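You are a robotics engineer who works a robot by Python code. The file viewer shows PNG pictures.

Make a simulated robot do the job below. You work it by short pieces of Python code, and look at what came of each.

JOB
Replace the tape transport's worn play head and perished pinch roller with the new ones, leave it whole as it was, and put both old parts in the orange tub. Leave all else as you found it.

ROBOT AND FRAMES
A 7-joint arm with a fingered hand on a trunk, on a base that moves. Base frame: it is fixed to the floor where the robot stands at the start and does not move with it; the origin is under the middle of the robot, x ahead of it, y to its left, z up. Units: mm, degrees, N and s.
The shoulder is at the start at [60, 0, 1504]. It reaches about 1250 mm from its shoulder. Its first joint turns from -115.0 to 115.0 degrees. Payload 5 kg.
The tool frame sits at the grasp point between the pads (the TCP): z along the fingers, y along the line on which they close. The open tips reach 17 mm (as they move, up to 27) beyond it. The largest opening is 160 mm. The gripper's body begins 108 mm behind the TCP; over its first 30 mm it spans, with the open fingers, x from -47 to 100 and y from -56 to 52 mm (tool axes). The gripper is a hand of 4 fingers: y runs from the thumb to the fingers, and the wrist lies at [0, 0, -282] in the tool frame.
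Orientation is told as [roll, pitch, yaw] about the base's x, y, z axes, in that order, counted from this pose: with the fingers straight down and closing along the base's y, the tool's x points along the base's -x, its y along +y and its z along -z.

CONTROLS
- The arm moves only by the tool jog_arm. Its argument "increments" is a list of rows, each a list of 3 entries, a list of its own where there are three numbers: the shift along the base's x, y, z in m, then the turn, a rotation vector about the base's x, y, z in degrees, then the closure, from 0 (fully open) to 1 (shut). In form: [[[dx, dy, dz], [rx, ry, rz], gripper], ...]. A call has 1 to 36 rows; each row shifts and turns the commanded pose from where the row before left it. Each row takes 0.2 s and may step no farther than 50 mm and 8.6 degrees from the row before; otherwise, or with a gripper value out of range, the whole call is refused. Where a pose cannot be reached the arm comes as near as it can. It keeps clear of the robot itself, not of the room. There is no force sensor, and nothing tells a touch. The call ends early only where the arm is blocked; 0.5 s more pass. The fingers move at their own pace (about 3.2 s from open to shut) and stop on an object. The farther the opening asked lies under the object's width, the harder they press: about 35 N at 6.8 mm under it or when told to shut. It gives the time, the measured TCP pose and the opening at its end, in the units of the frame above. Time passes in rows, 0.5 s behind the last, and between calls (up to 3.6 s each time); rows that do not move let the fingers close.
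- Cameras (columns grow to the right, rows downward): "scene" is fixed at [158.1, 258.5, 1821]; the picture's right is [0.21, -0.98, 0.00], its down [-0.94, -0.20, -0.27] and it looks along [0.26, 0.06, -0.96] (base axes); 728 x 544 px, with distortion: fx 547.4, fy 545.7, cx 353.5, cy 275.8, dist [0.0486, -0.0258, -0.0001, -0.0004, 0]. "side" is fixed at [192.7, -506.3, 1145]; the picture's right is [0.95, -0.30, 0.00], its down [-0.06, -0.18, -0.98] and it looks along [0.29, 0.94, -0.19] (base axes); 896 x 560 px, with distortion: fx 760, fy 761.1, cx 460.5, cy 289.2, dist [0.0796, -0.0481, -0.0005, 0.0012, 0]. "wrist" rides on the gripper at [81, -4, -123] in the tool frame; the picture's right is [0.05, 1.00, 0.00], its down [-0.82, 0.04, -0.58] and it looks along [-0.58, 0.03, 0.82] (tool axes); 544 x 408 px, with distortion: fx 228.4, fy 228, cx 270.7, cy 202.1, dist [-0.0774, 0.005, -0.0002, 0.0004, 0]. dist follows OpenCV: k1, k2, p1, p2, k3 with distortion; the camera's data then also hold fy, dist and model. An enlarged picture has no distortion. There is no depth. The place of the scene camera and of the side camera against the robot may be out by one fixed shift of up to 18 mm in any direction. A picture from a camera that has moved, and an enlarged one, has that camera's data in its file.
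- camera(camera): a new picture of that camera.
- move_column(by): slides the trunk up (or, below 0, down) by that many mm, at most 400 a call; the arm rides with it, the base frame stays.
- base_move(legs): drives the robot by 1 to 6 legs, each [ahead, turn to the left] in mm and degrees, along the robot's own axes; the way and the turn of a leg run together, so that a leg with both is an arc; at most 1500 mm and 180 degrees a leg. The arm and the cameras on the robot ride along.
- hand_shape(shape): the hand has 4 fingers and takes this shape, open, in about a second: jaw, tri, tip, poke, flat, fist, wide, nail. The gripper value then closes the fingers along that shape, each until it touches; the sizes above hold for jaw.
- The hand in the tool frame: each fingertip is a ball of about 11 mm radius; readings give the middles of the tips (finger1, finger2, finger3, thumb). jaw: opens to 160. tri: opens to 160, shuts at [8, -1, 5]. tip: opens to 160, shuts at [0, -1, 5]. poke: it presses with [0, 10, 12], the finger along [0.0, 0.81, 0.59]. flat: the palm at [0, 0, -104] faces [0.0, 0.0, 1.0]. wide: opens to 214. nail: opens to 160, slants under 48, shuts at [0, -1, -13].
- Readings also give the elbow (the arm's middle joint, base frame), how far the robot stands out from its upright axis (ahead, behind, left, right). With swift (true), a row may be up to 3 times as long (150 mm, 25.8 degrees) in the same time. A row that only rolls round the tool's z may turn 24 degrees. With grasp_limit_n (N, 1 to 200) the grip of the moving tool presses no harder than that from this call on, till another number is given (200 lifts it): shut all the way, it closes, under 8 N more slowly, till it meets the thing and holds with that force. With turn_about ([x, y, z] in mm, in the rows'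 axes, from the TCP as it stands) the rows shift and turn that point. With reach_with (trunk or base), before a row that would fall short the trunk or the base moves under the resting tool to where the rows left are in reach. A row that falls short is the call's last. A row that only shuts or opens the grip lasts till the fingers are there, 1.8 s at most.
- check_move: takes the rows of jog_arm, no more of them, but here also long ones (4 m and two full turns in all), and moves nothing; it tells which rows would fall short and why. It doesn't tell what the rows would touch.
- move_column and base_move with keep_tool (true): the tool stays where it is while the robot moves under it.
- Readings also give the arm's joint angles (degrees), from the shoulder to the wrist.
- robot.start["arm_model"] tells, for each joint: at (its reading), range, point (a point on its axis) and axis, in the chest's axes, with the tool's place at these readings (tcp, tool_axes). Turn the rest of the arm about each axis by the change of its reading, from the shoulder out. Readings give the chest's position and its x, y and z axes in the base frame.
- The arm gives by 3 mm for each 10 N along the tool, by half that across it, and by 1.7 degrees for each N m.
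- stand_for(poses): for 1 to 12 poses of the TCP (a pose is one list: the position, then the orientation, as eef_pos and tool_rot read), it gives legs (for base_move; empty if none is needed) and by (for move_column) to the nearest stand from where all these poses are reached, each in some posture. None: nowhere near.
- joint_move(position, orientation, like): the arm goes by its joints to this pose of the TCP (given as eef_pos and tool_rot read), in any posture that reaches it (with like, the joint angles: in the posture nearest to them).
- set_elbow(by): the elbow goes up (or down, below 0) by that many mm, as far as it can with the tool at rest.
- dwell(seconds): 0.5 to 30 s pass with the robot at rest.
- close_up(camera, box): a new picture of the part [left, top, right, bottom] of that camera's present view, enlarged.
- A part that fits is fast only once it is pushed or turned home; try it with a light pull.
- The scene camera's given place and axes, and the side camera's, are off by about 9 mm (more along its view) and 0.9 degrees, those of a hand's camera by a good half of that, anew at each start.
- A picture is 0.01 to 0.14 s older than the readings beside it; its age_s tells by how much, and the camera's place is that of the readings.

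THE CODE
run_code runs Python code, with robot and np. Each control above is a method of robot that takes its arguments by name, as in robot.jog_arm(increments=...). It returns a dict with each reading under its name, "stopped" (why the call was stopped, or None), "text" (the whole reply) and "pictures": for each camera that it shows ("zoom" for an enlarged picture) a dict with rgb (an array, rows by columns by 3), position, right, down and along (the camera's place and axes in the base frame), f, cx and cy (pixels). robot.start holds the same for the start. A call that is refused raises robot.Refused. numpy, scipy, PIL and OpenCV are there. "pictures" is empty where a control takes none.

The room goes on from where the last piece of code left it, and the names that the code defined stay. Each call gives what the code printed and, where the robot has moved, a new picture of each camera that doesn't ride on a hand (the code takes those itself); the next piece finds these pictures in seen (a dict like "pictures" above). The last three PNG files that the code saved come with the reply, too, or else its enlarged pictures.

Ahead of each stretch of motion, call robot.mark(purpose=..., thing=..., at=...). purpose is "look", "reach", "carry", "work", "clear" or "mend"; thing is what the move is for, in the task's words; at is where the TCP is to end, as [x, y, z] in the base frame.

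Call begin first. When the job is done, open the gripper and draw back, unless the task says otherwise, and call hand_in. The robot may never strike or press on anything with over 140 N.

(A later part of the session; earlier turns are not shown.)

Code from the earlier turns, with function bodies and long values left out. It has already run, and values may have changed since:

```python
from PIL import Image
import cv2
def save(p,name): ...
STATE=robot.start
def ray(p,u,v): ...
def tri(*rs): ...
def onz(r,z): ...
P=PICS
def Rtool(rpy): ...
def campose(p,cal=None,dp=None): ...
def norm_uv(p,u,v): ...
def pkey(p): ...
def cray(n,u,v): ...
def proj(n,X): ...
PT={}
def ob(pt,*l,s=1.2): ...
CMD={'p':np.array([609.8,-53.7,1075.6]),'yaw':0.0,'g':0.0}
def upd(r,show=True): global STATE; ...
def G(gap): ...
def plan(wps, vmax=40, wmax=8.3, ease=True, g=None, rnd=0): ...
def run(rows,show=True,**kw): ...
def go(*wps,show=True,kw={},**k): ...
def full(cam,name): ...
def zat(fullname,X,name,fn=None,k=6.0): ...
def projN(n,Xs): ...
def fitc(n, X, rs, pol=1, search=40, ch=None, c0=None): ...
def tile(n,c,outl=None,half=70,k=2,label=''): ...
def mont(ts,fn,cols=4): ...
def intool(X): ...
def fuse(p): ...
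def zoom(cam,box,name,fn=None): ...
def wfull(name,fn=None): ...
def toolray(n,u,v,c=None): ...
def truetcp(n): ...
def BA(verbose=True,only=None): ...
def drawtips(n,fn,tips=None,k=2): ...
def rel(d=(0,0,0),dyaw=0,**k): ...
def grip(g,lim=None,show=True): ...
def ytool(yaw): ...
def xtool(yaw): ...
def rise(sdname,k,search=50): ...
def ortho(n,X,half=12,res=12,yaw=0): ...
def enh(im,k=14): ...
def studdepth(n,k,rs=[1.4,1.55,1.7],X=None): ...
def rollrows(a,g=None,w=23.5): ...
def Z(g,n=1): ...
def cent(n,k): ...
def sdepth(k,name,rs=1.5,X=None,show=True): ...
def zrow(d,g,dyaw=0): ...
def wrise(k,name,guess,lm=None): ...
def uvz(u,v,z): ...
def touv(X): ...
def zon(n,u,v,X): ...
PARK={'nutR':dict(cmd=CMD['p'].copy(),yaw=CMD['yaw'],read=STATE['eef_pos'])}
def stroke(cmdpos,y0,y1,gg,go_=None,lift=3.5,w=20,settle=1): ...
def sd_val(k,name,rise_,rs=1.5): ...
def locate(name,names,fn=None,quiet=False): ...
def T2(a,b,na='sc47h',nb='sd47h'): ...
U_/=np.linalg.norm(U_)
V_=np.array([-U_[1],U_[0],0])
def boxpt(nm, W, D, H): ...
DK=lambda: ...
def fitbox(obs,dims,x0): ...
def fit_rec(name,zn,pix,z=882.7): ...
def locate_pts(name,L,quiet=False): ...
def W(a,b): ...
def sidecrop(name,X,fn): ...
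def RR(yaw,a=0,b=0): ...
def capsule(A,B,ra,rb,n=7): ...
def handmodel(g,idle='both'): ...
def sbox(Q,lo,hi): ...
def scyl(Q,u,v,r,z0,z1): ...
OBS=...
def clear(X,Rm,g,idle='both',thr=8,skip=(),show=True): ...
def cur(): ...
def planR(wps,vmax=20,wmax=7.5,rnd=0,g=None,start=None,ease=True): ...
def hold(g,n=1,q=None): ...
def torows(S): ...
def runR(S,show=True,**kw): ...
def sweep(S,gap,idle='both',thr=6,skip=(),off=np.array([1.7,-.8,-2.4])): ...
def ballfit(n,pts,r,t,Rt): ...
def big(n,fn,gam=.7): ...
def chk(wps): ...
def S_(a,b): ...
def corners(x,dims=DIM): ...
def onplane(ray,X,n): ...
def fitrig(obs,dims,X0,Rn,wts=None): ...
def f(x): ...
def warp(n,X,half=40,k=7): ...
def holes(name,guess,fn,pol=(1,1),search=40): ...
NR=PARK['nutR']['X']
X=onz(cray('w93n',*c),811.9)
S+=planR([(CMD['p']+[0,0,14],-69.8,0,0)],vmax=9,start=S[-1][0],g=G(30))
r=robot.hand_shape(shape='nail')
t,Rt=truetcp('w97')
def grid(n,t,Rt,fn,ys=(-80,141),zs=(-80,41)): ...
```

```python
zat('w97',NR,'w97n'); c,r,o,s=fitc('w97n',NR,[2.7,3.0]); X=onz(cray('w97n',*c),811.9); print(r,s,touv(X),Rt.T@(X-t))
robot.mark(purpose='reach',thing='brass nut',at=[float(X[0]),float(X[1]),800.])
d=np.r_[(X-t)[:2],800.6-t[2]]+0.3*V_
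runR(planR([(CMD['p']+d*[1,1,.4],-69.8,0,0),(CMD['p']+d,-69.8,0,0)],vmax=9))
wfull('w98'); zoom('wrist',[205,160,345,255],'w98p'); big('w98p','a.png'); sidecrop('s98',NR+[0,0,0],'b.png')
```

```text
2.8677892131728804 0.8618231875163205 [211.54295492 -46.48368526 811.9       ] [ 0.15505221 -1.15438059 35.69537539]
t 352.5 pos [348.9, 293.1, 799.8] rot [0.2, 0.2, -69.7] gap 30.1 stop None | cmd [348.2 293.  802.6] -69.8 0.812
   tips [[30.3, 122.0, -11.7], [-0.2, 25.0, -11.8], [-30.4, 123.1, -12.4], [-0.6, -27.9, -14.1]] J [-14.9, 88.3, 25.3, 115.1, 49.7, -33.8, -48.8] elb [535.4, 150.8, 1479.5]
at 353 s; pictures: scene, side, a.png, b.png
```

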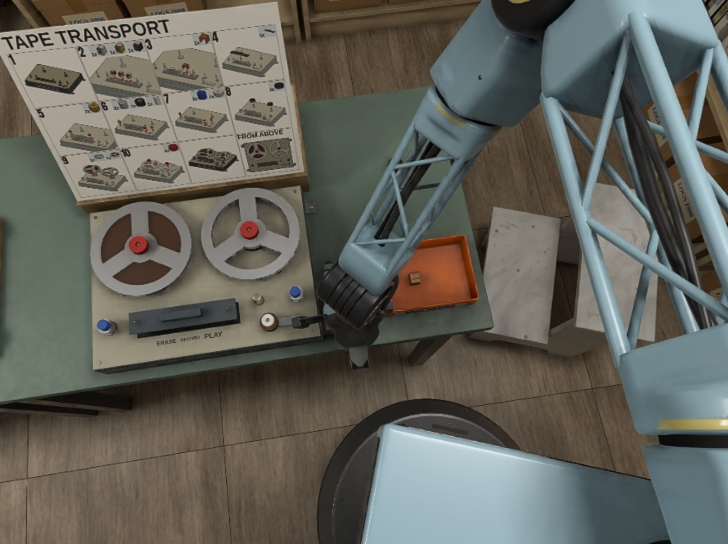

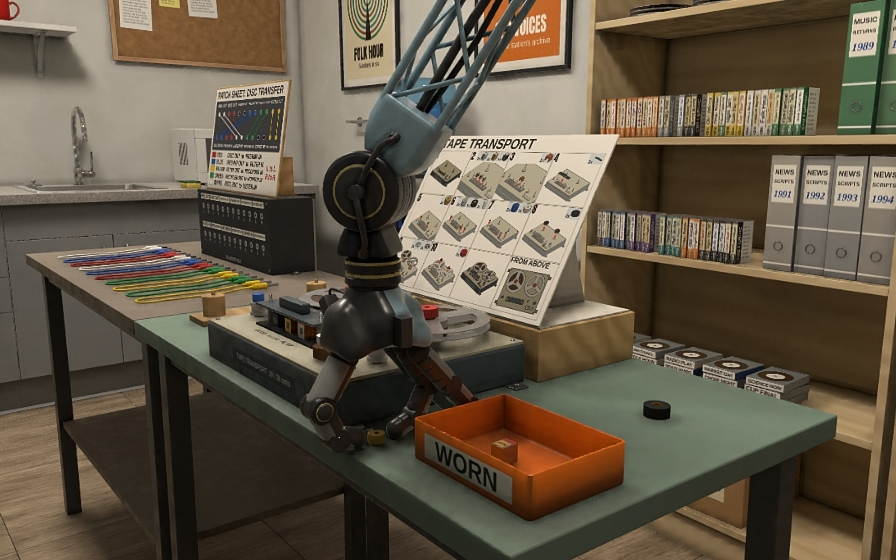

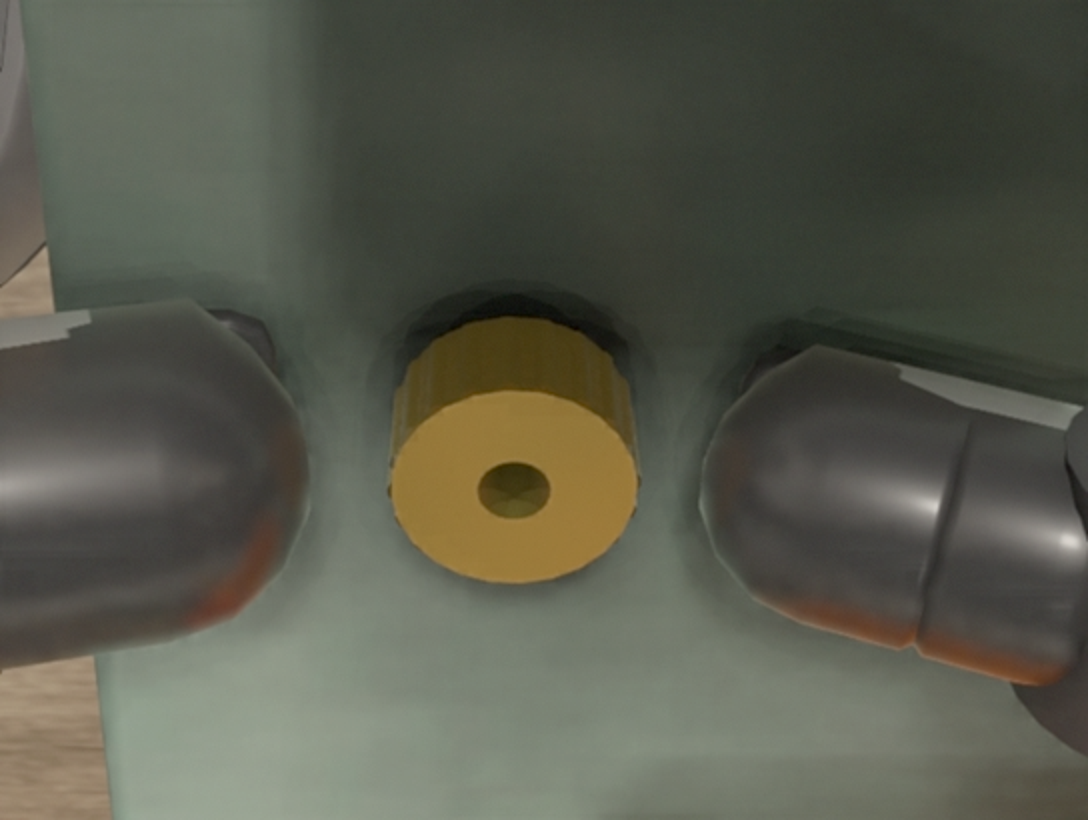

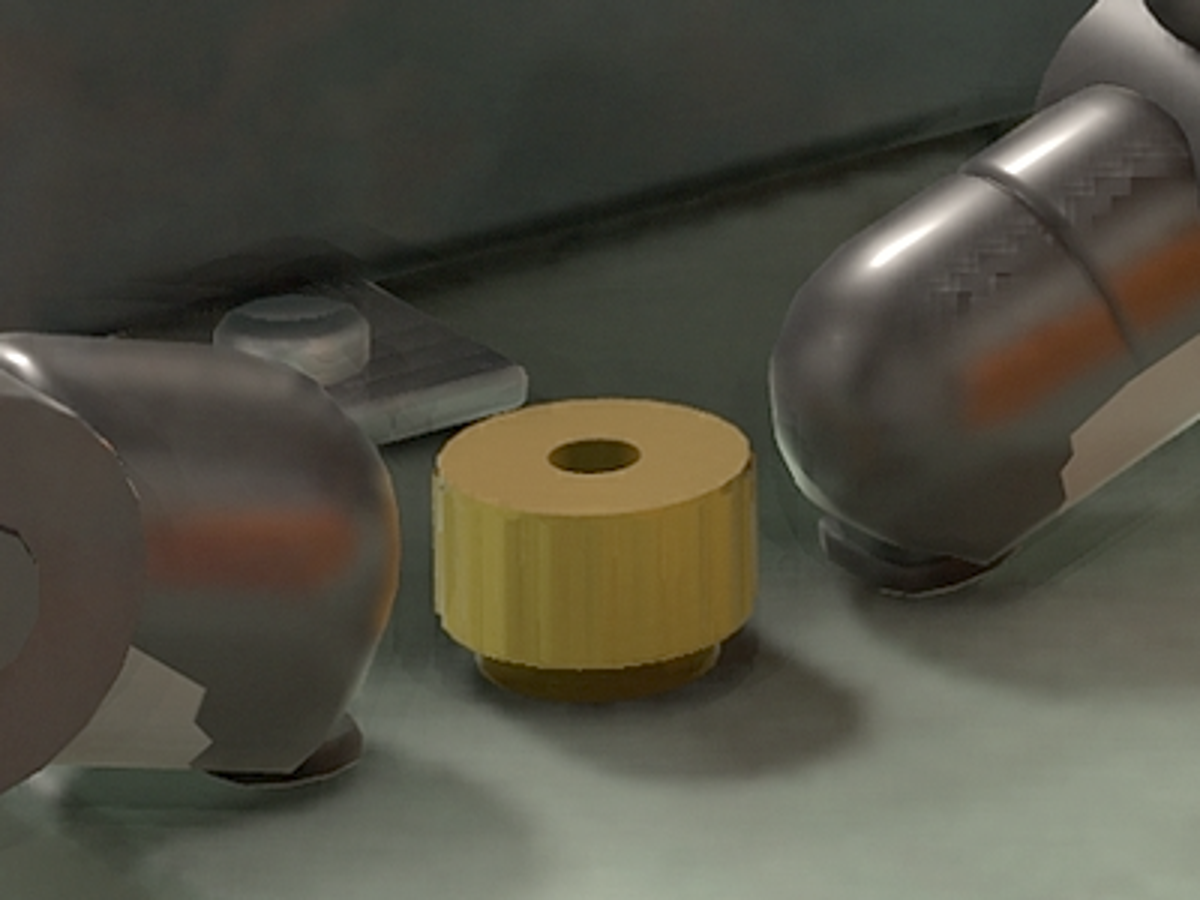

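```python
t,Rt=truetcp('w98')
top=zon('s98z',*S_(594,455),X); print('nut top',touv(top))
for nm,q in dict(tn=(280,785),fn=(915,597),tn_tip=(360,745),fn_tip=(822,540)).items():
    for xx in(0,-4):
        Y=onplane(cray('s98z',*S_(*q)),top+xx*Rt[:,0],Rt[:,0]); print(nm,xx,(touv(Y)-touv(top)).round(1))
Y=zon('s98z',*S_(595,702),top-7.3*np.r_[cray('s98z',*S_(595,702))[1][:2],0]/np.linalg.norm(cray('s98z',*S_(595,702))[1][:2])); print('nut bottom',Y[2]-top[2])
c,r,o,s=fitc('w98p',X,[2.7,3.0]); print(Rt.T@(onz(cray('w98p',*c),811.9)-t))
print('finger',ballfit('w98p',[W(*q) for q in[(770,368),(725,415),(703,490),(720,555),(760,598)]],11,t-Rt@[0,0,17],Rt))
print('thumb',ballfit('w98p',[W(*q) for q in[(240,335),(290,400),(311,480),(290,560),(245,610)]],13,t-Rt@[0,0,17],Rt))
```

```text
nut top [211.56009749 -46.4558624  811.69012814]
tn 0 [ -0.1 -22.7 -15.8]
tn -4 [  3.9 -25.1 -13.9]
fn 0 [  0.   23.4 -15.2]
fn -4 [  4.   20.8 -13.2]
tn_tip 0 [ -0.1 -17.1 -14.7]
tn_tip -4 [  3.9 -19.4 -12.7]
fn_tip 0 [ 0.  16.5 -9.6]
fn_tip -4 [ 4.  14.  -7.7]
nut bottom -13.166340009192936
[  0.36408034   0.69337398 -11.92763675]
finger (array([ 0.  , 26.92,  7.62]), np.float64(0.11))
thumb (array([  0.02, -28.06,   5.3 ]), np.float64(0.25))
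at 353 s; pictures: none, as the robot has not moved
```

```python
runR(hold(1.0),grasp_limit_n=5)
zoom('wrist',[205,160,345,255],'w99a')
robot.mark(purpose='carry',thing='brass nut',at=[float(PT['nutR'][0]),float(PT['nutR'][1]),896.])
q=cur(); q1=q.copy(); q1[2]+=5; q2=q.copy(); q2[2]+=13;  q3=q.copy(); q3[2]+=18
runR([(q1,1.0),(q2,1.0),(q3,1.0)])
wfull('w99'); zoom('wrist',[205,160,345,255],'w99p'); big('w99p','a.png'); sidecrop('s99',NR+[0,0,12],'b.png'); big('w99a','c.png')
```

```text
t 354.1 pos [351.3, 293.1, 799.8] rot [0.9, 0.3, -69.7] gap 14.9 stop None | cmd [348.2 293.  802.6] -69.8 1.0
   tips [[30.2, 114.4, -6.1], [0.3, 16.3, -11.7], [-29.9, 115.0, -6.2], [-0.4, -22.1, -14.0]] J [-14.5, 88.3, 25.6, 115.4, 48.6, -34.7, -48.1] elb [538.0, 147.2, 1478.4]
t 355.1 pos [349.8, 292.0, 817.8] rot [0.2, 0.3, -69.7] gap 14.8 stop None | cmd [348.2 293.  820.6] -69.8 1.0
   tips [[30.0, 108.6, -2.4], [0.3, 16.3, -11.7], [-30.3, 112.0, -4.3], [-0.4, -22.1, -14.0]] J [-14.8, 86.3, 25.6, 117.0, 50.2, -33.8, -48.5] elb [537.4, 150.0, 1500.5]
at 355 s; pictures: scene, side, a.png, b.png, c.png
```

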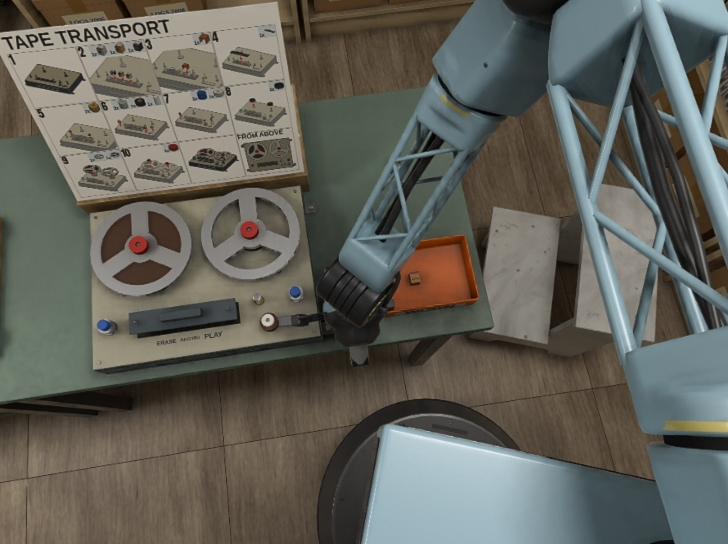

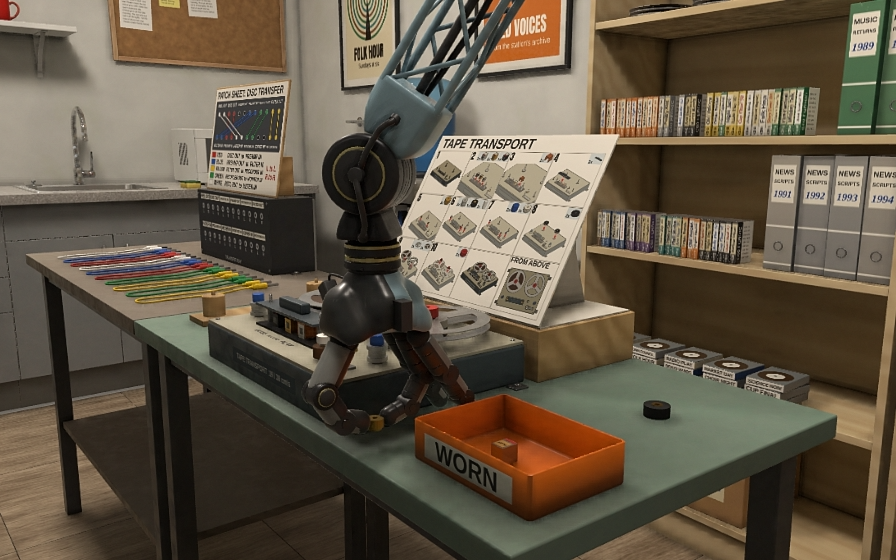

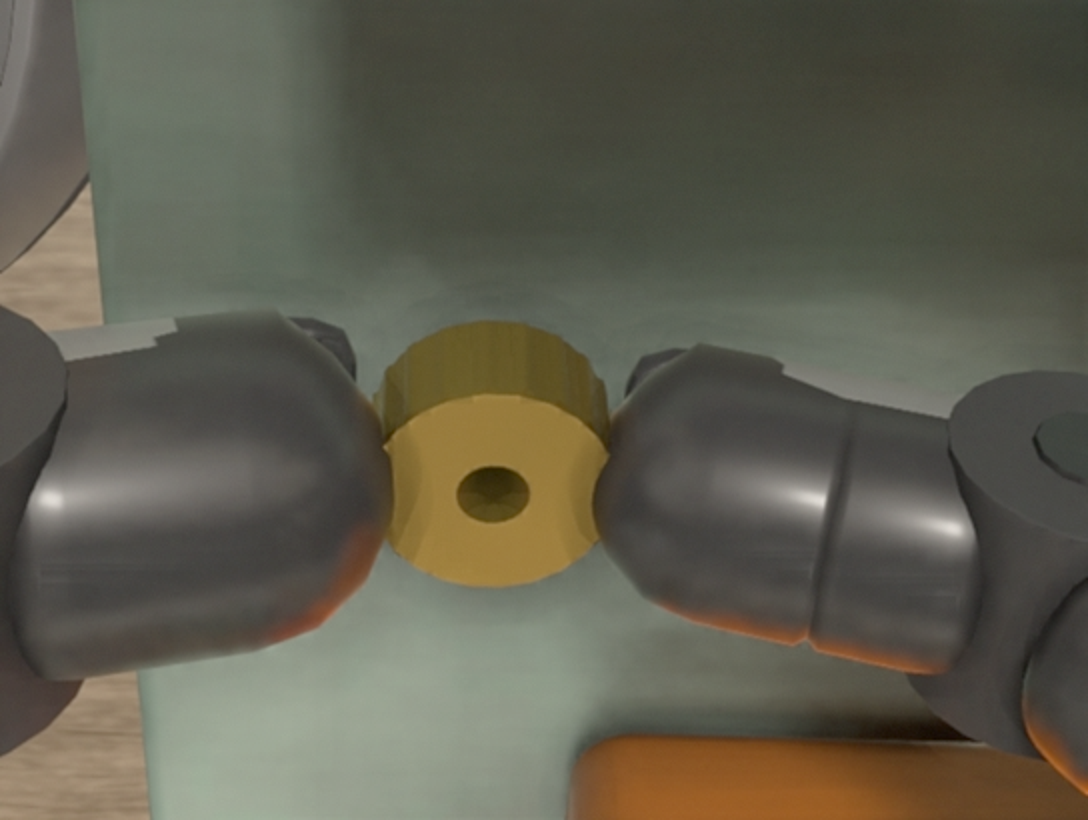

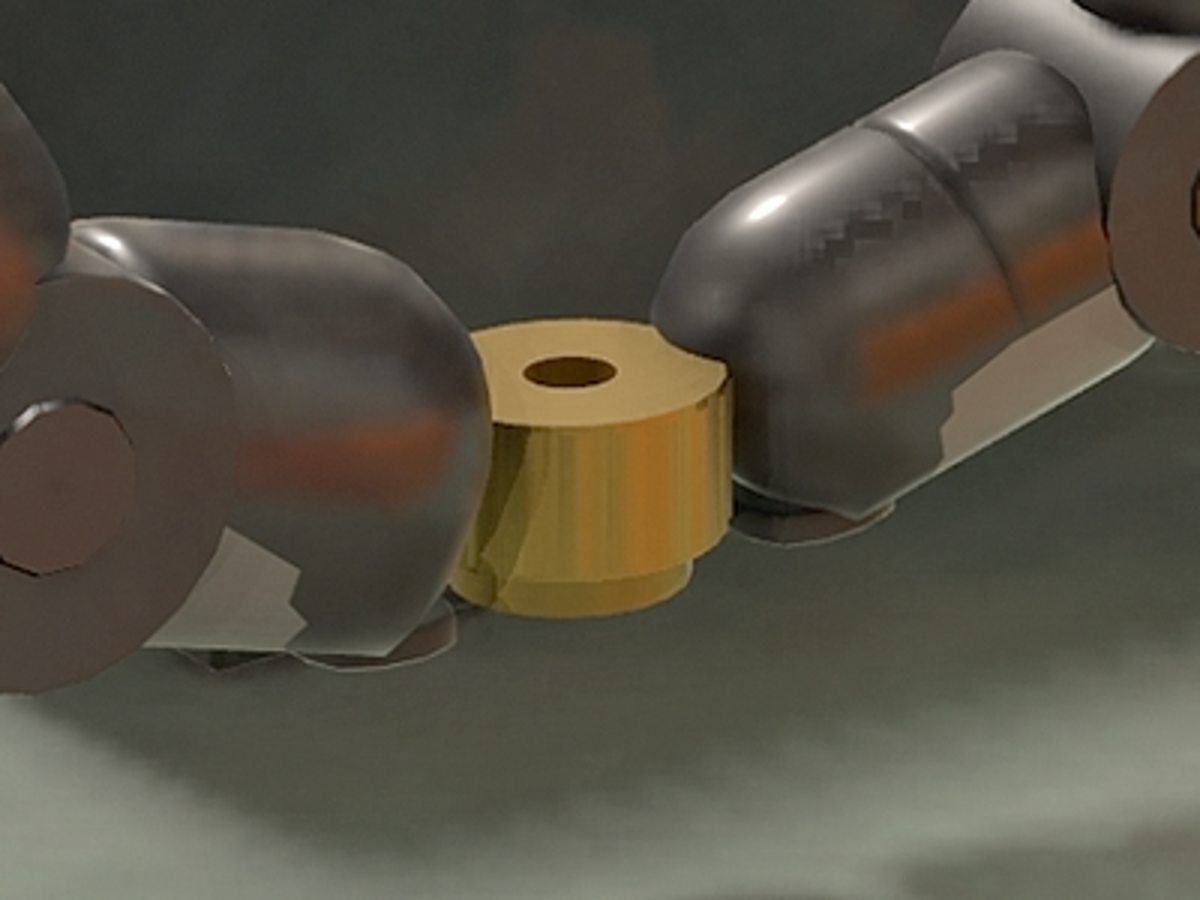

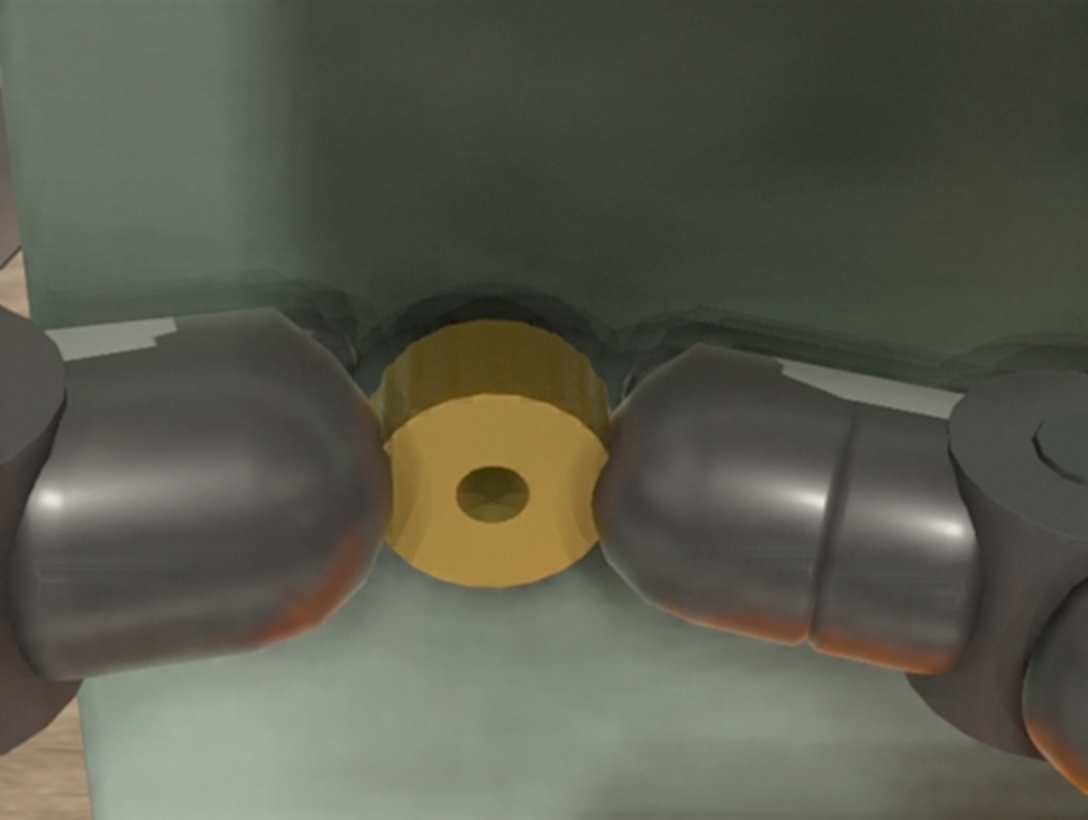

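```python
_hm_tip=handmodel
def handmodel(g,idle='both'):
    M=_hm_tip(g,idle)
    if STATE['shape']=='nail':
        T0=np.array([0,-(g/2+13),-11.7]); T1=T0+[0,-23,-2]; T2=np.array([0,-74+(30-g)*.3,-54.]); T3=np.array([0,-35,-108.])
        M['thumb']=capsule(T0,T1,13,14.5)+capsule(T1,T2,14.5,16)+capsule(T2,T3,16,16)
        F0=np.array([0,g/2+11,-9.5]); F1=F0+[0,22,-10.5]; F2=np.array([0,68-(30-g)*.25,-52.]); F3=np.array([0,33,-98.])
        M['finger']=capsule(F0,F1,11,11.5)+capsule(F1,F2,11.5,13)+capsule(F2,F3,13,13)
    return M
t,Rt=truetcp('w99'); c,r,o,s=fitc('w99p',t+Rt@[0,0,-11.9],[2.7,3.0]); NT=Rt.T@(onplane(cray('w99p',*c),t+Rt@[0,0,-11.9],Rt[:,2])-t); print('nut in tool',NT)
for y in range(40,190,15): print(y,end=' '); clear(np.r_[PT['nutR'][:2],895.5],RR(y),19,thr=7,skip=('studR','cover','postR'))
y1=125.; off=np.array([1.7,-.8,-2.5]); tg=np.r_[(PT['nutR']-RR(y1)@NT)[:2],912.]-off
p0=CMD['p'].copy()
S=planR([(p0+[0,0,70],-66,0,0),(uvz(205,-45,955),-35,0,0),(uvz(20,-5,960),112,0,0),(tg+[0,0,22],y1-.3,0,0)],vmax=28,wmax=8.4,rnd=30)
S+=planR([(tg,y1-.3,0,0)],vmax=8,start=S[-1][0])
sweep(S,19,thr=18,skip=('pnutR',))
```

```text
nut in tool [ -0.14336305  -0.90673834 -11.9       ]
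40 [(-17.8, 'idle-1', 'handle'), (-1.1, 'finger', 'handle'), (2.6, 'idle-1', 'erase'), (3.5, 'idle-1', 'rec')]
55 [(4.7, 'idle-1', 'handle')]
70 []
85 []
100 []
115 []
130 []
145 []
160 [(6.2, 'idle+1', 'nutW')]
175 [(-2.5, 'thumb', 'handle')]
32 rows [((13.9, 31), ('thumb', 'studR')), ((14.3, 0), ('idle-1', 'tubL')), ((14.3, 31), ('finger', 'studR')), ((14.5, 0), ('idle+1', 'table')), ((14.5, 0), ('idle-1', 'table')), ((16.3, 1), ('idle+1', 'deck'))]
at 355 s; pictures: none, as the robot has not moved
```

```python
y1=140.; tg=np.r_[(PT['nutR']-RR(y1)@NT)[:2],912.]-off
S=planR([(p0+[0,0,70],-66,0,0),(uvz(205,-45,955),-32,0,0),(uvz(20,-5,960),124,0,0),(tg+[0,0,22],y1-.3,0,0)],vmax=28,wmax=8.4,rnd=30)
S+=planR([(tg,y1-.3,0,0)],vmax=8,start=S[-1][0])
r=robot.check_move(increments=torows(S)); assert 'every row is in reach' in r['text'], r['text']
runR(S)
t,Rt=locate('w100',['nutW','redR','redL','screwFR','screwFL','studL'],'c.png'); zoom('wrist',[205,150,345,255],'w100p'); big('w100p','a.png'); sidecrop('s100',PT['nutR']+[0,0,6],'b.png')
```

```text
t 362.3 pos [318.8, 508.7, 912.0] rot [0.3, 0.0, 139.6] gap 15.0 stop None | cmd [317.1 506.9 914.5] 139.7 1.0
   tips [[30.0, 110.8, -2.6], [0.3, 16.3, -11.7], [-30.1, 110.6, -2.0], [-0.4, -22.1, -14.0]] J [-60.9, 68.4, 2.1, 105.6, -16.4, 6.8, -151.4] elb [290.8, 422.2, 1649.6]
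w100 true [319.02 508.41 912.47] uv [-1.47  0.31] rpy [  0.44   0.09 139.65] sd [0.09 0.12 0.12] true-cmd [ 1.95  1.48 -2.03] used ['nutW', 'redL', 'screwFR', 'screwFL', 'studL'] res [-0.9  0.2  0.5  0.3  1.1 -0.2 -0.3  1.1 -0.  -1.1]
at 362 s; pictures: scene, side, c.png, a.png, b.png
```

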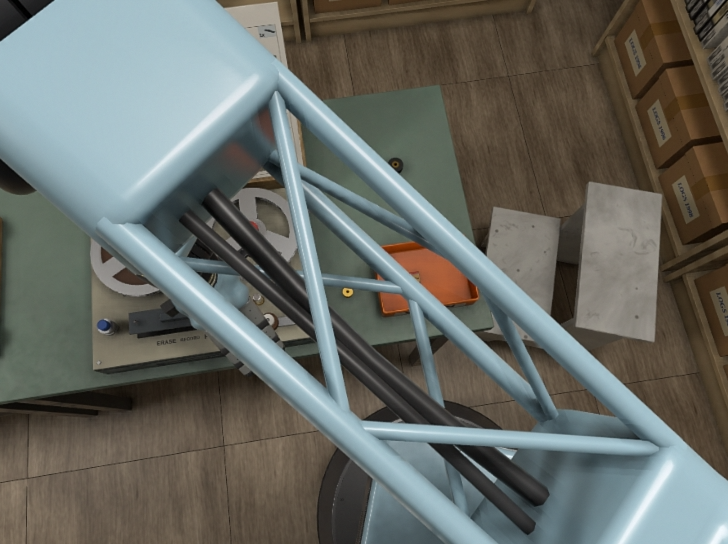

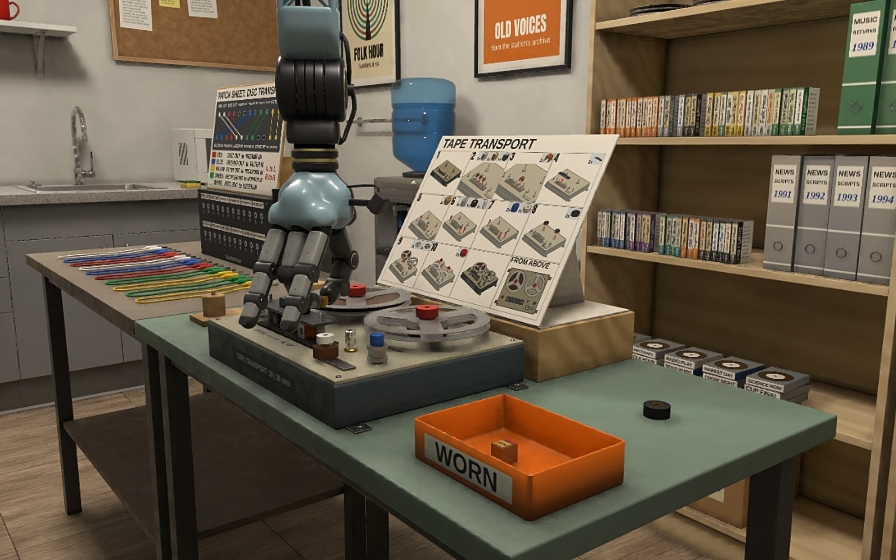

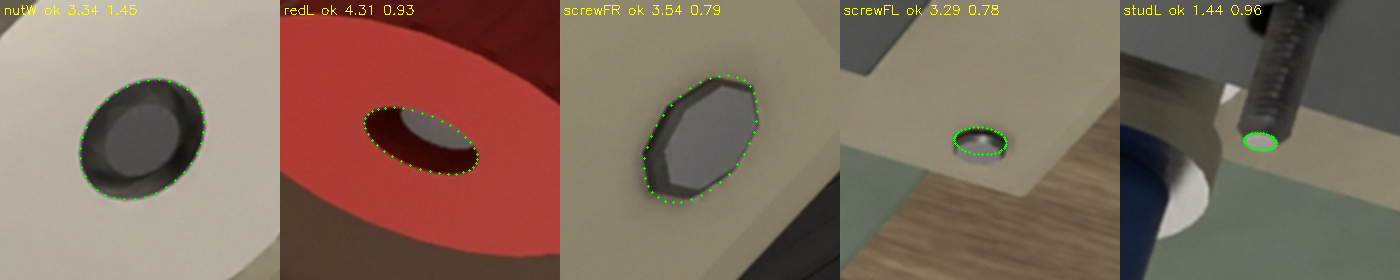

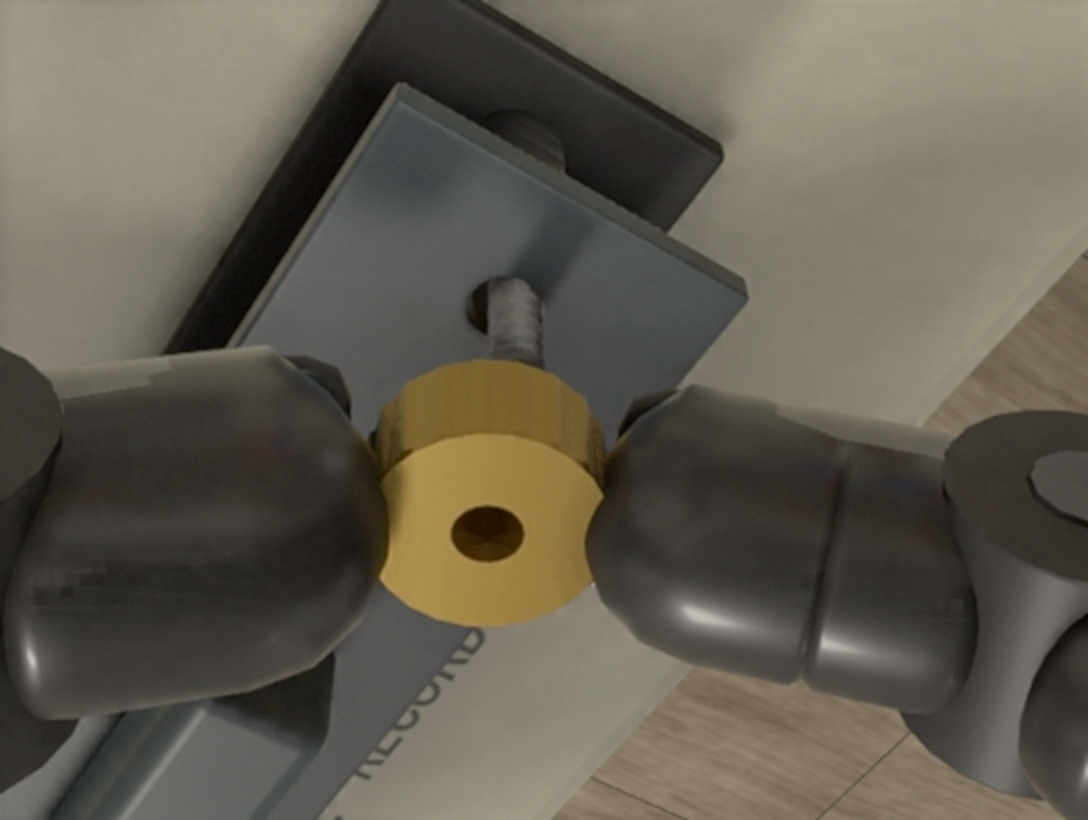

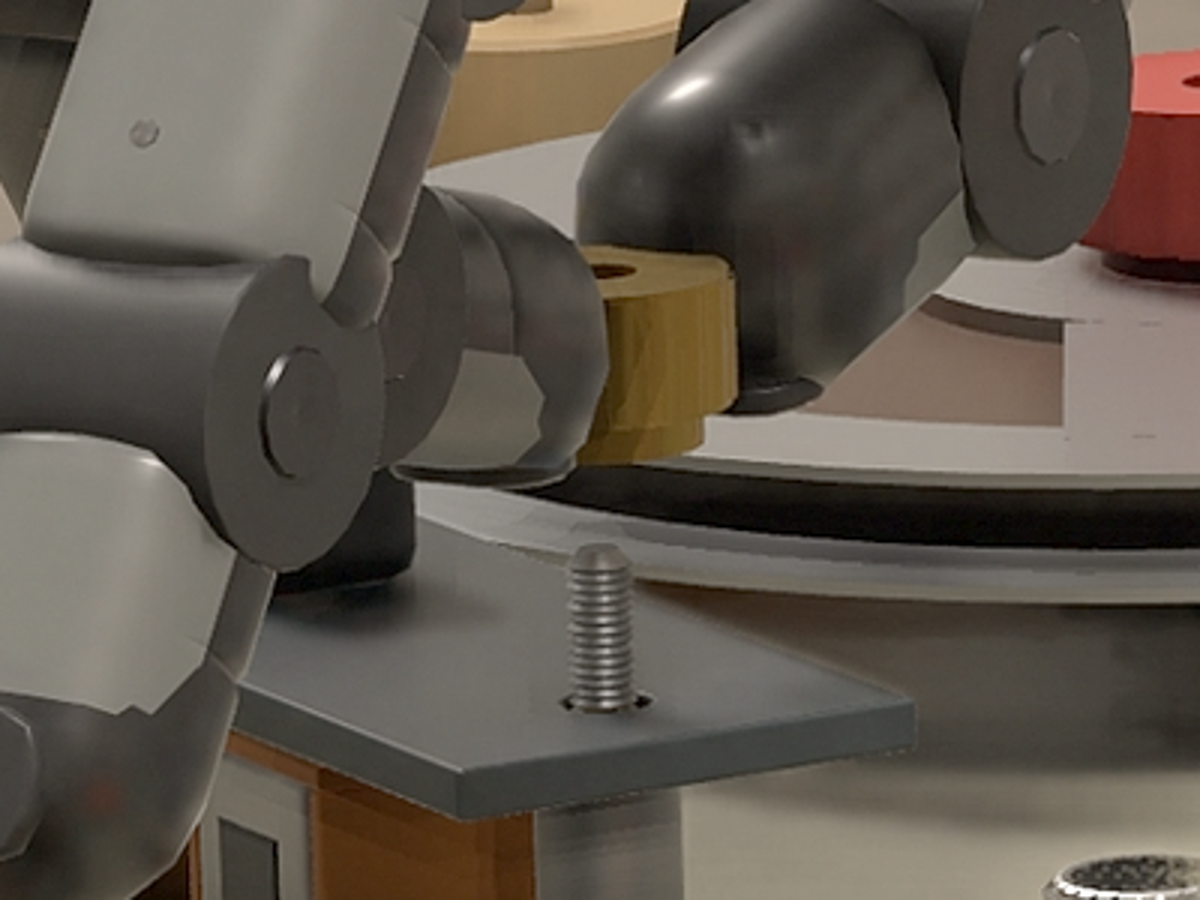

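```python
Xg=t+Rt@NT; c,r,o,s=fitc('w100p',Xg,[2.7,3.0]); A=onplane(cray('w100p',*c),Xg,Rt[:,2]); print('wrist only',touv(A).round(2),(Rt.T@(A-t)).round(2),r,s)
B,e=tri(cray('w100p',*c),cray('s100z',*S_(596,271))); print('tri',touv(B).round(2),e)
print('stud in wrist',touv(onz(cray('w100p',*W(516,304)),892.2)).round(2),'side',touv(zon('s100z',*S_(599,548),PT['studR'])).round(2))
print('boss bottom right edge',touv(zon('s100z',*S_(704,432),PT['studR'])).round(2),'head right',touv(zon('s100z',*S_(737,330),PT['studR'])).round(2))
```

```text
wrist only [ -2.38   1.44 924.36] [ -0.22  -1.34 -11.9 ] 2.8384216835689555 1.214432639409998
tri [ -1.96   1.67 925.09] [0.10265235545775778, 0.10265235545783277]
stud in wrist [ -0.05  -0.24 892.2 ] side [  0.02   0.04 904.7 ]
boss bottom right edge [  3.75   7.04 913.22] head right [  5.02   9.36 920.87]
at 362 s; pictures: none, as the robot has not moved
```

```python
d=2.1*U_-1.6*V_; p0=CMD['p'].copy()
runR(planR([(p0+d+[0,0,-4.5],CMD['yaw'],0,0)],vmax=3))
def nutcheck(name,k,lm,NT,rs=(2.7,3.0)):
    t,Rt=locate(name,lm); zoom('wrist',[205,150,345,255],name+'p'); Xg=t+Rt@NT; c,r,o,s=fitc(name+'p',Xg,rs); A=onplane(cray(name+'p',*c),Xg,Rt[:,2])
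    print('   nut',(touv(A)-touv(PT[k])).round(2),'in tool',(Rt.T@(A-t)).round(2),'r',round(r,2),round(s,2)); return t,Rt,A
NT=np.array([-.2,-1.3,-12.3])
t,Rt,A=nutcheck('w101','nutR',['nutW','redL','screwFR','screwFL','studL'],NT); sidecrop('s101',PT['nutR']+[0,0,6],'b.png')
```

```text
t 363.0 pos [317.8, 505.8, 907.7] rot [0.3, 0.0, 139.6] gap 15.0 stop None | cmd [316.3 504.4 910. ] 139.7 1.0
   tips [[30.0, 110.8, -2.6], [0.3, 16.3, -11.7], [-30.1, 110.6, -2.0], [-0.4, -22.1, -14.0]] J [-60.9, 68.8, 1.9, 105.6, -16.5, 6.3, -151.3] elb [291.8, 421.3, 1643.4]
w101 true [318.62 505.7  908.26] uv [ 0.93 -1.01] rpy [  0.46   0.07 139.66] sd [0.09 0.1  0.12] true-cmd [ 2.31  1.29 -1.74] used ['nutW', 'redL', 'screwFR', 'screwFL', 'studL'] res [-0.5  0.2  0.   0.4  0.6 -0.2 -0.5  0.7  0.3 -1.2]
   nut [ 0.3   0.3  14.84] in tool [  0.11  -1.35 -12.3 ] r 2.84 1.13
at 363 s; pictures: scene, side, b.png
```

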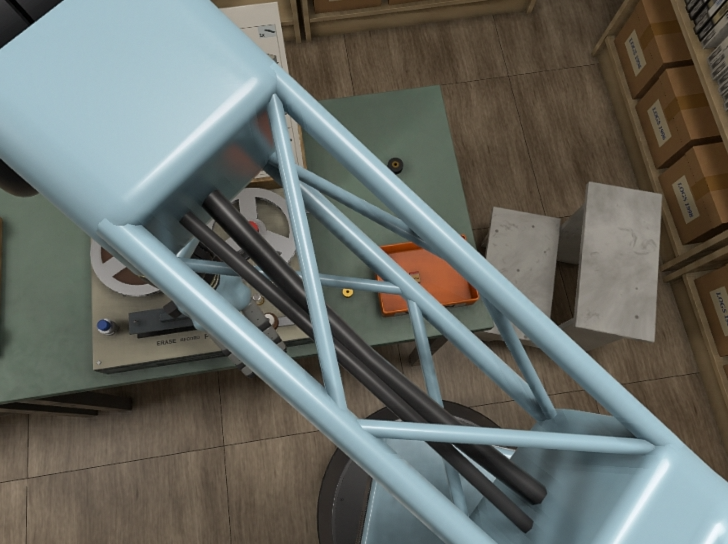

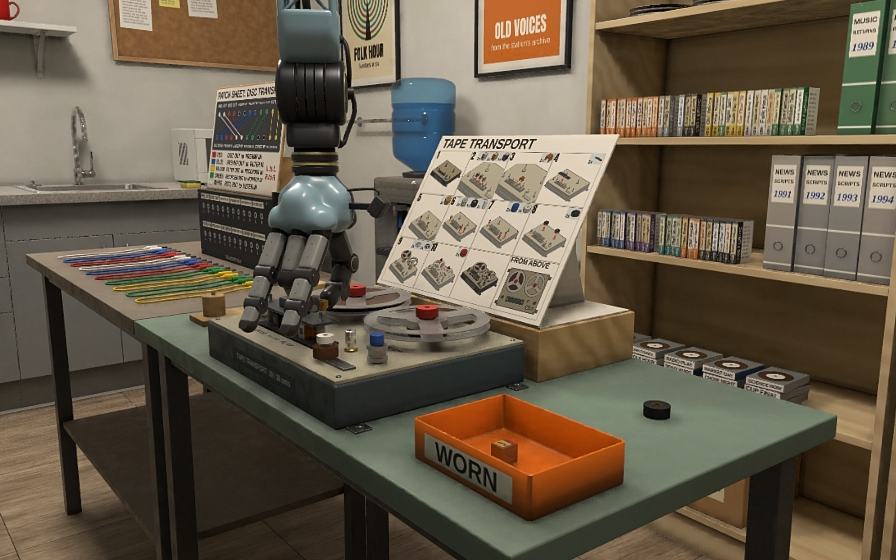

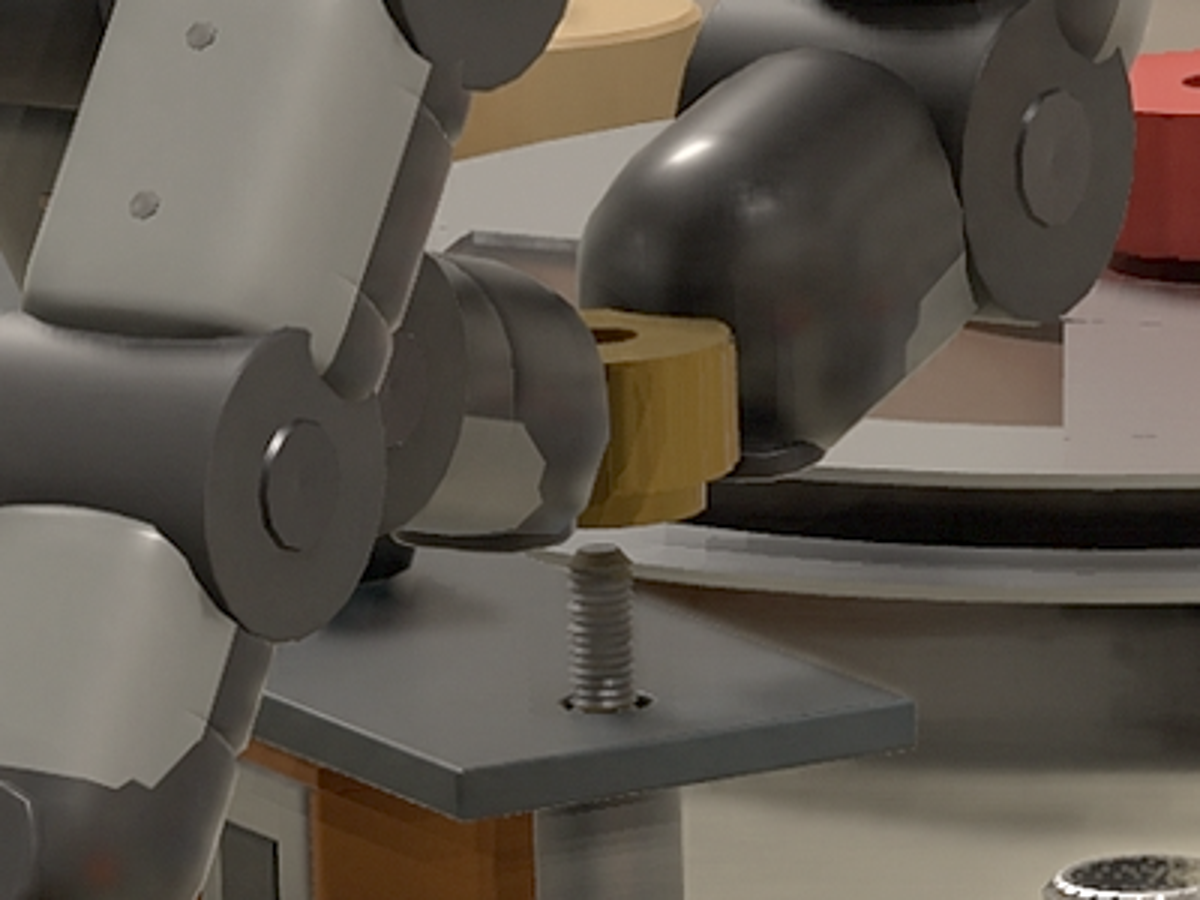

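```python
robot.mark(purpose='work',thing='brass nut',at=[float(PT['nutR'][0]),float(PT['nutR'][1]),895.5])
d=-.3*U_-.35*V_; p0=CMD['p'].copy()
runR(planR([(p0+d+[0,0,-2],CMD['yaw'],0,0),(p0+d+[0,0,-12.9],CMD['yaw'],0,0)],vmax=2.8))
t,Rt,A=nutcheck('w102','nutR',['nutW','redL','screwFR','screwFL','studL'],NT); big('w102p','a.png'); sidecrop('s102',PT['nutR']+[0,0,6],'b.png')
```

```text
t 364.6 pos [316.4, 504.4, 895.5] rot [0.3, 0.0, 139.7] gap 15.0 stop None | cmd [315.9 504.6 897.1] 139.7 1.0
   tips [[30.0, 110.8, -2.6], [-0.1, 15.9, -12.9], [-30.1, 110.6, -2.0], [-0.4, -22.1, -14.0]] J [-61.0, 70.2, 1.8, 104.7, -16.8, 5.8, -151.0] elb [289.7, 424.9, 1632.5]
w102 true [318.16 505.44 895.75] uv [ 1.01 -1.54] rpy [  0.44   0.08 139.68] sd [0.08 0.1  0.11] true-cmd [ 2.28  0.87 -1.35] used ['nutW', 'redL', 'screwFR', 'screwFL', 'studL'] res [-0.8  0.2  0.2  0.3  0.8 -0.2 -0.4  0.9  0.1 -1.3]
   nut [-0.59 -0.38  2.33] in tool [ -0.82  -1.7  -12.3 ] r 2.82 1.26
at 365 s; pictures: scene, side, a.png, b.png
```

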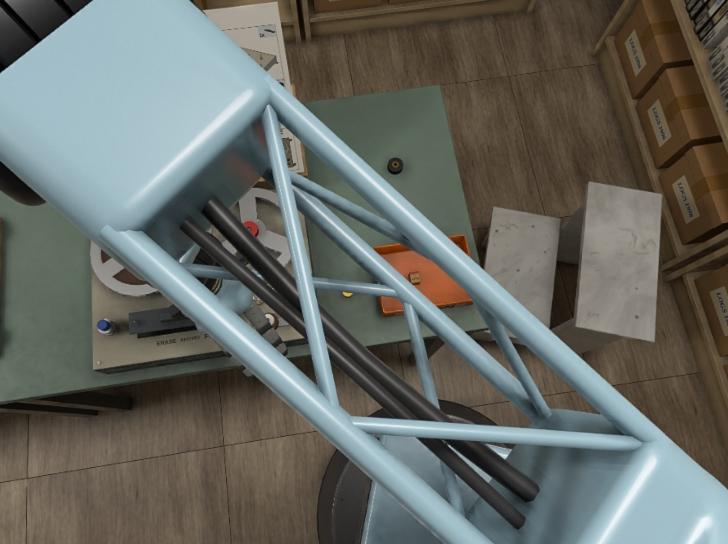

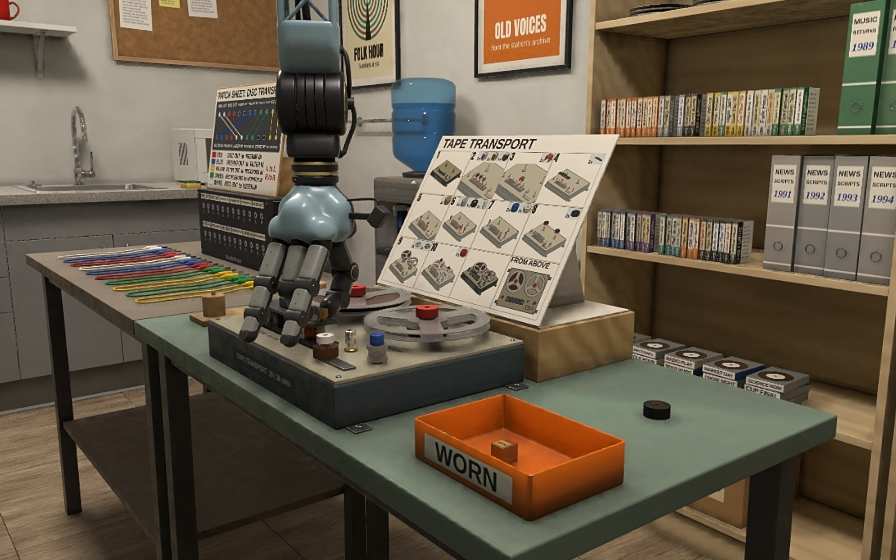

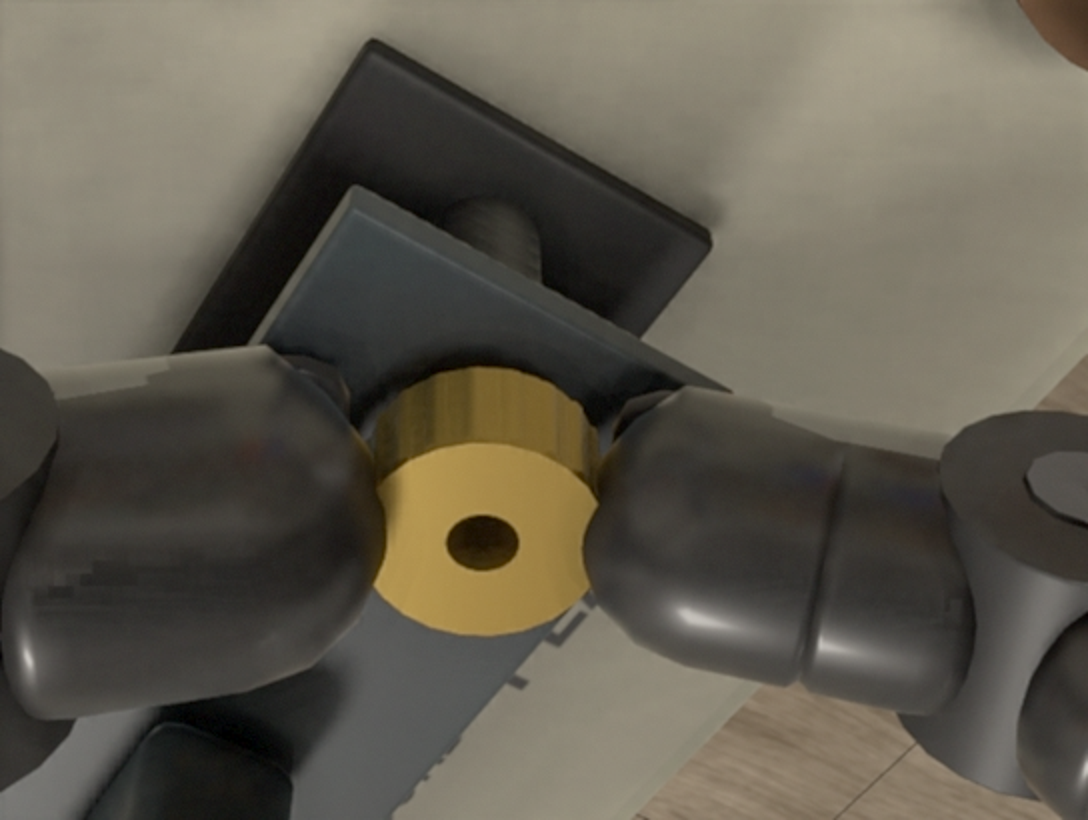

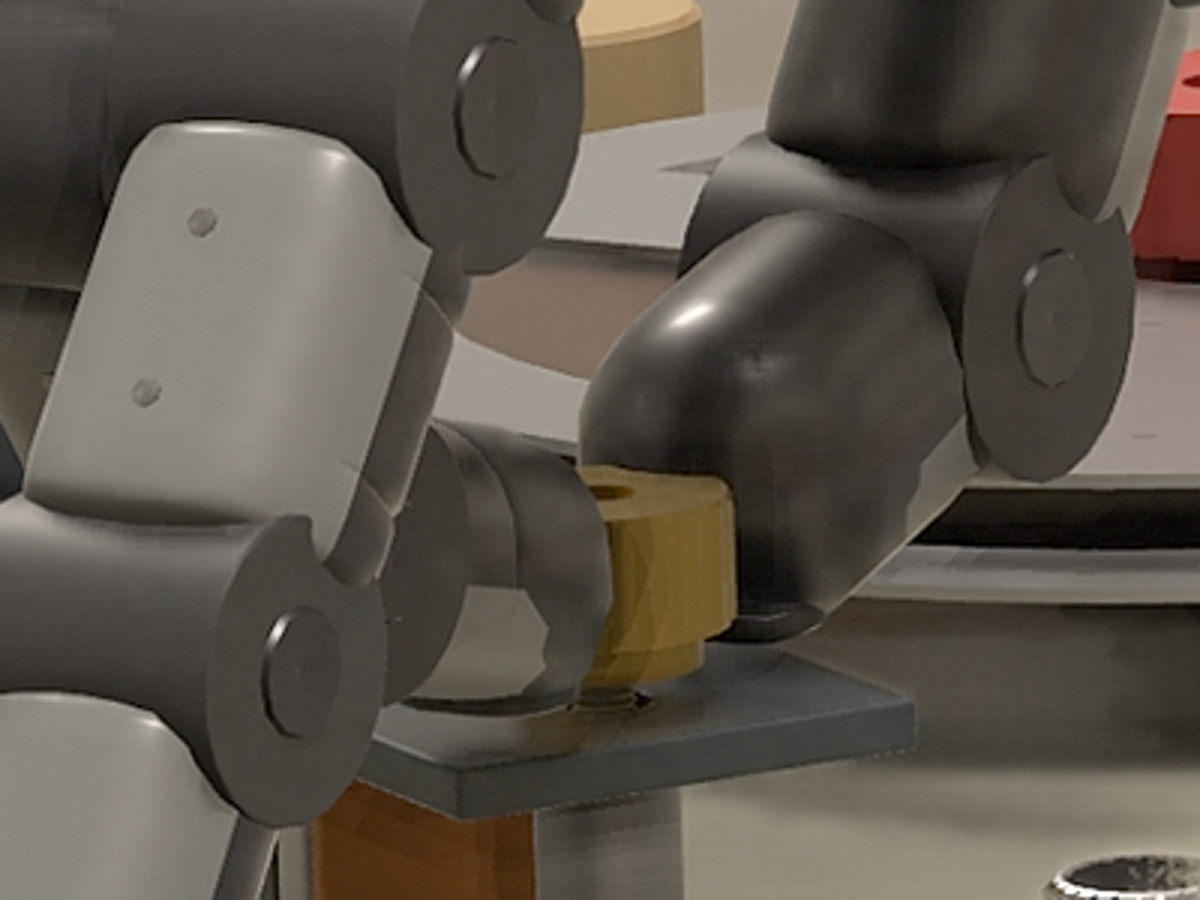

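```python
OBS.pop('pnutR'); OBS['nutR']=('c',0,0,10,892,909)
NL=PARK['nutL']['X']; g=G(30)
robot.mark(purpose='clear',thing='brass nut',at=[float(x) for x in t+[0,0,45]])
runR(hold(g))
robot.mark(purpose='reach',thing='second brass nut',at=[float(NL[0]),float(NL[1]),800.])
p0=CMD['p'].copy(); off=np.array([1.5,-.3,-2.3]); tg=np.r_[NL[:2],830.]-off
S=planR([(p0+[0,0,52],137,0,0),(uvz(190,15,950),114,0,0),(tg+[0,0,75],110.2,0,0),(tg+[0,0,25],110.2,0,0)],vmax=28,wmax=8,rnd=30)
S+=planR([(tg,110.2,0,0)],vmax=9,start=S[-1][0])
sweep(S,30,idle='open',thr=16)
runR(S)
wfull('w103','a.png'); t,Rt=truetcp('w103'); zat('w103',NL,'w103n'); c,r,o,s=fitc('w103n',NL,[2.7,3.0]); X=onz(cray('w103n',*c),811.9); print(r,s,touv(X),Rt.T@(X-t))
full('side','s103'); tl=rise('s103','nutR'); mont([tl],'b.png')
```

```text
t 366.4 pos [318.0, 503.9, 895.7] rot [0.3, 0.0, 139.7] gap 30.7 stop None | cmd [315.9 504.6 897.1] 139.7 0.812
   tips [[29.6, 121.4, -11.7], [-0.1, 24.4, -11.8], [-30.0, 123.0, -13.4], [0.0, -28.4, -14.1]] J [-61.0, 70.2, 1.8, 104.7, -16.8, 5.7, -151.0] elb [292.6, 425.8, 1633.4]
19 rows [((3.6, 0), ('thumb', 'nutR')), ((9.3, 0), ('finger', 'nutR')), ((12.0, 0), ('thumb', 'cover')), ((12.2, 0), ('thumb', 'studR')), ((12.6, 0), ('finger', 'cover'))]
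t 370.5 pos [413.7, 316.2, 829.2] rot [0.3, -0.1, 110.7] gap 30.6 stop None | cmd [410.9 316.9 832.3] 110.2 0.812
   tips [[29.9, 125.1, -15.7], [-0.1, 24.4, -11.8], [-30.4, 122.7, -13.4], [0.0, -28.4, -14.1]] J [-43.4, 77.1, -1.8, 110.9, -13.6, -7.8, -143.9] elb [418.9, 344.4, 1573.5]
2.8575189882343928 1.4245117953029929 [211.35967711  22.50120408 811.9       ] [-0.01614154 -0.45870521 17.53471283]
nutR rise [-0.06  0.01  3.23] score 1.22
at 371 s; pictures: scene, side, a.png, b.png
```

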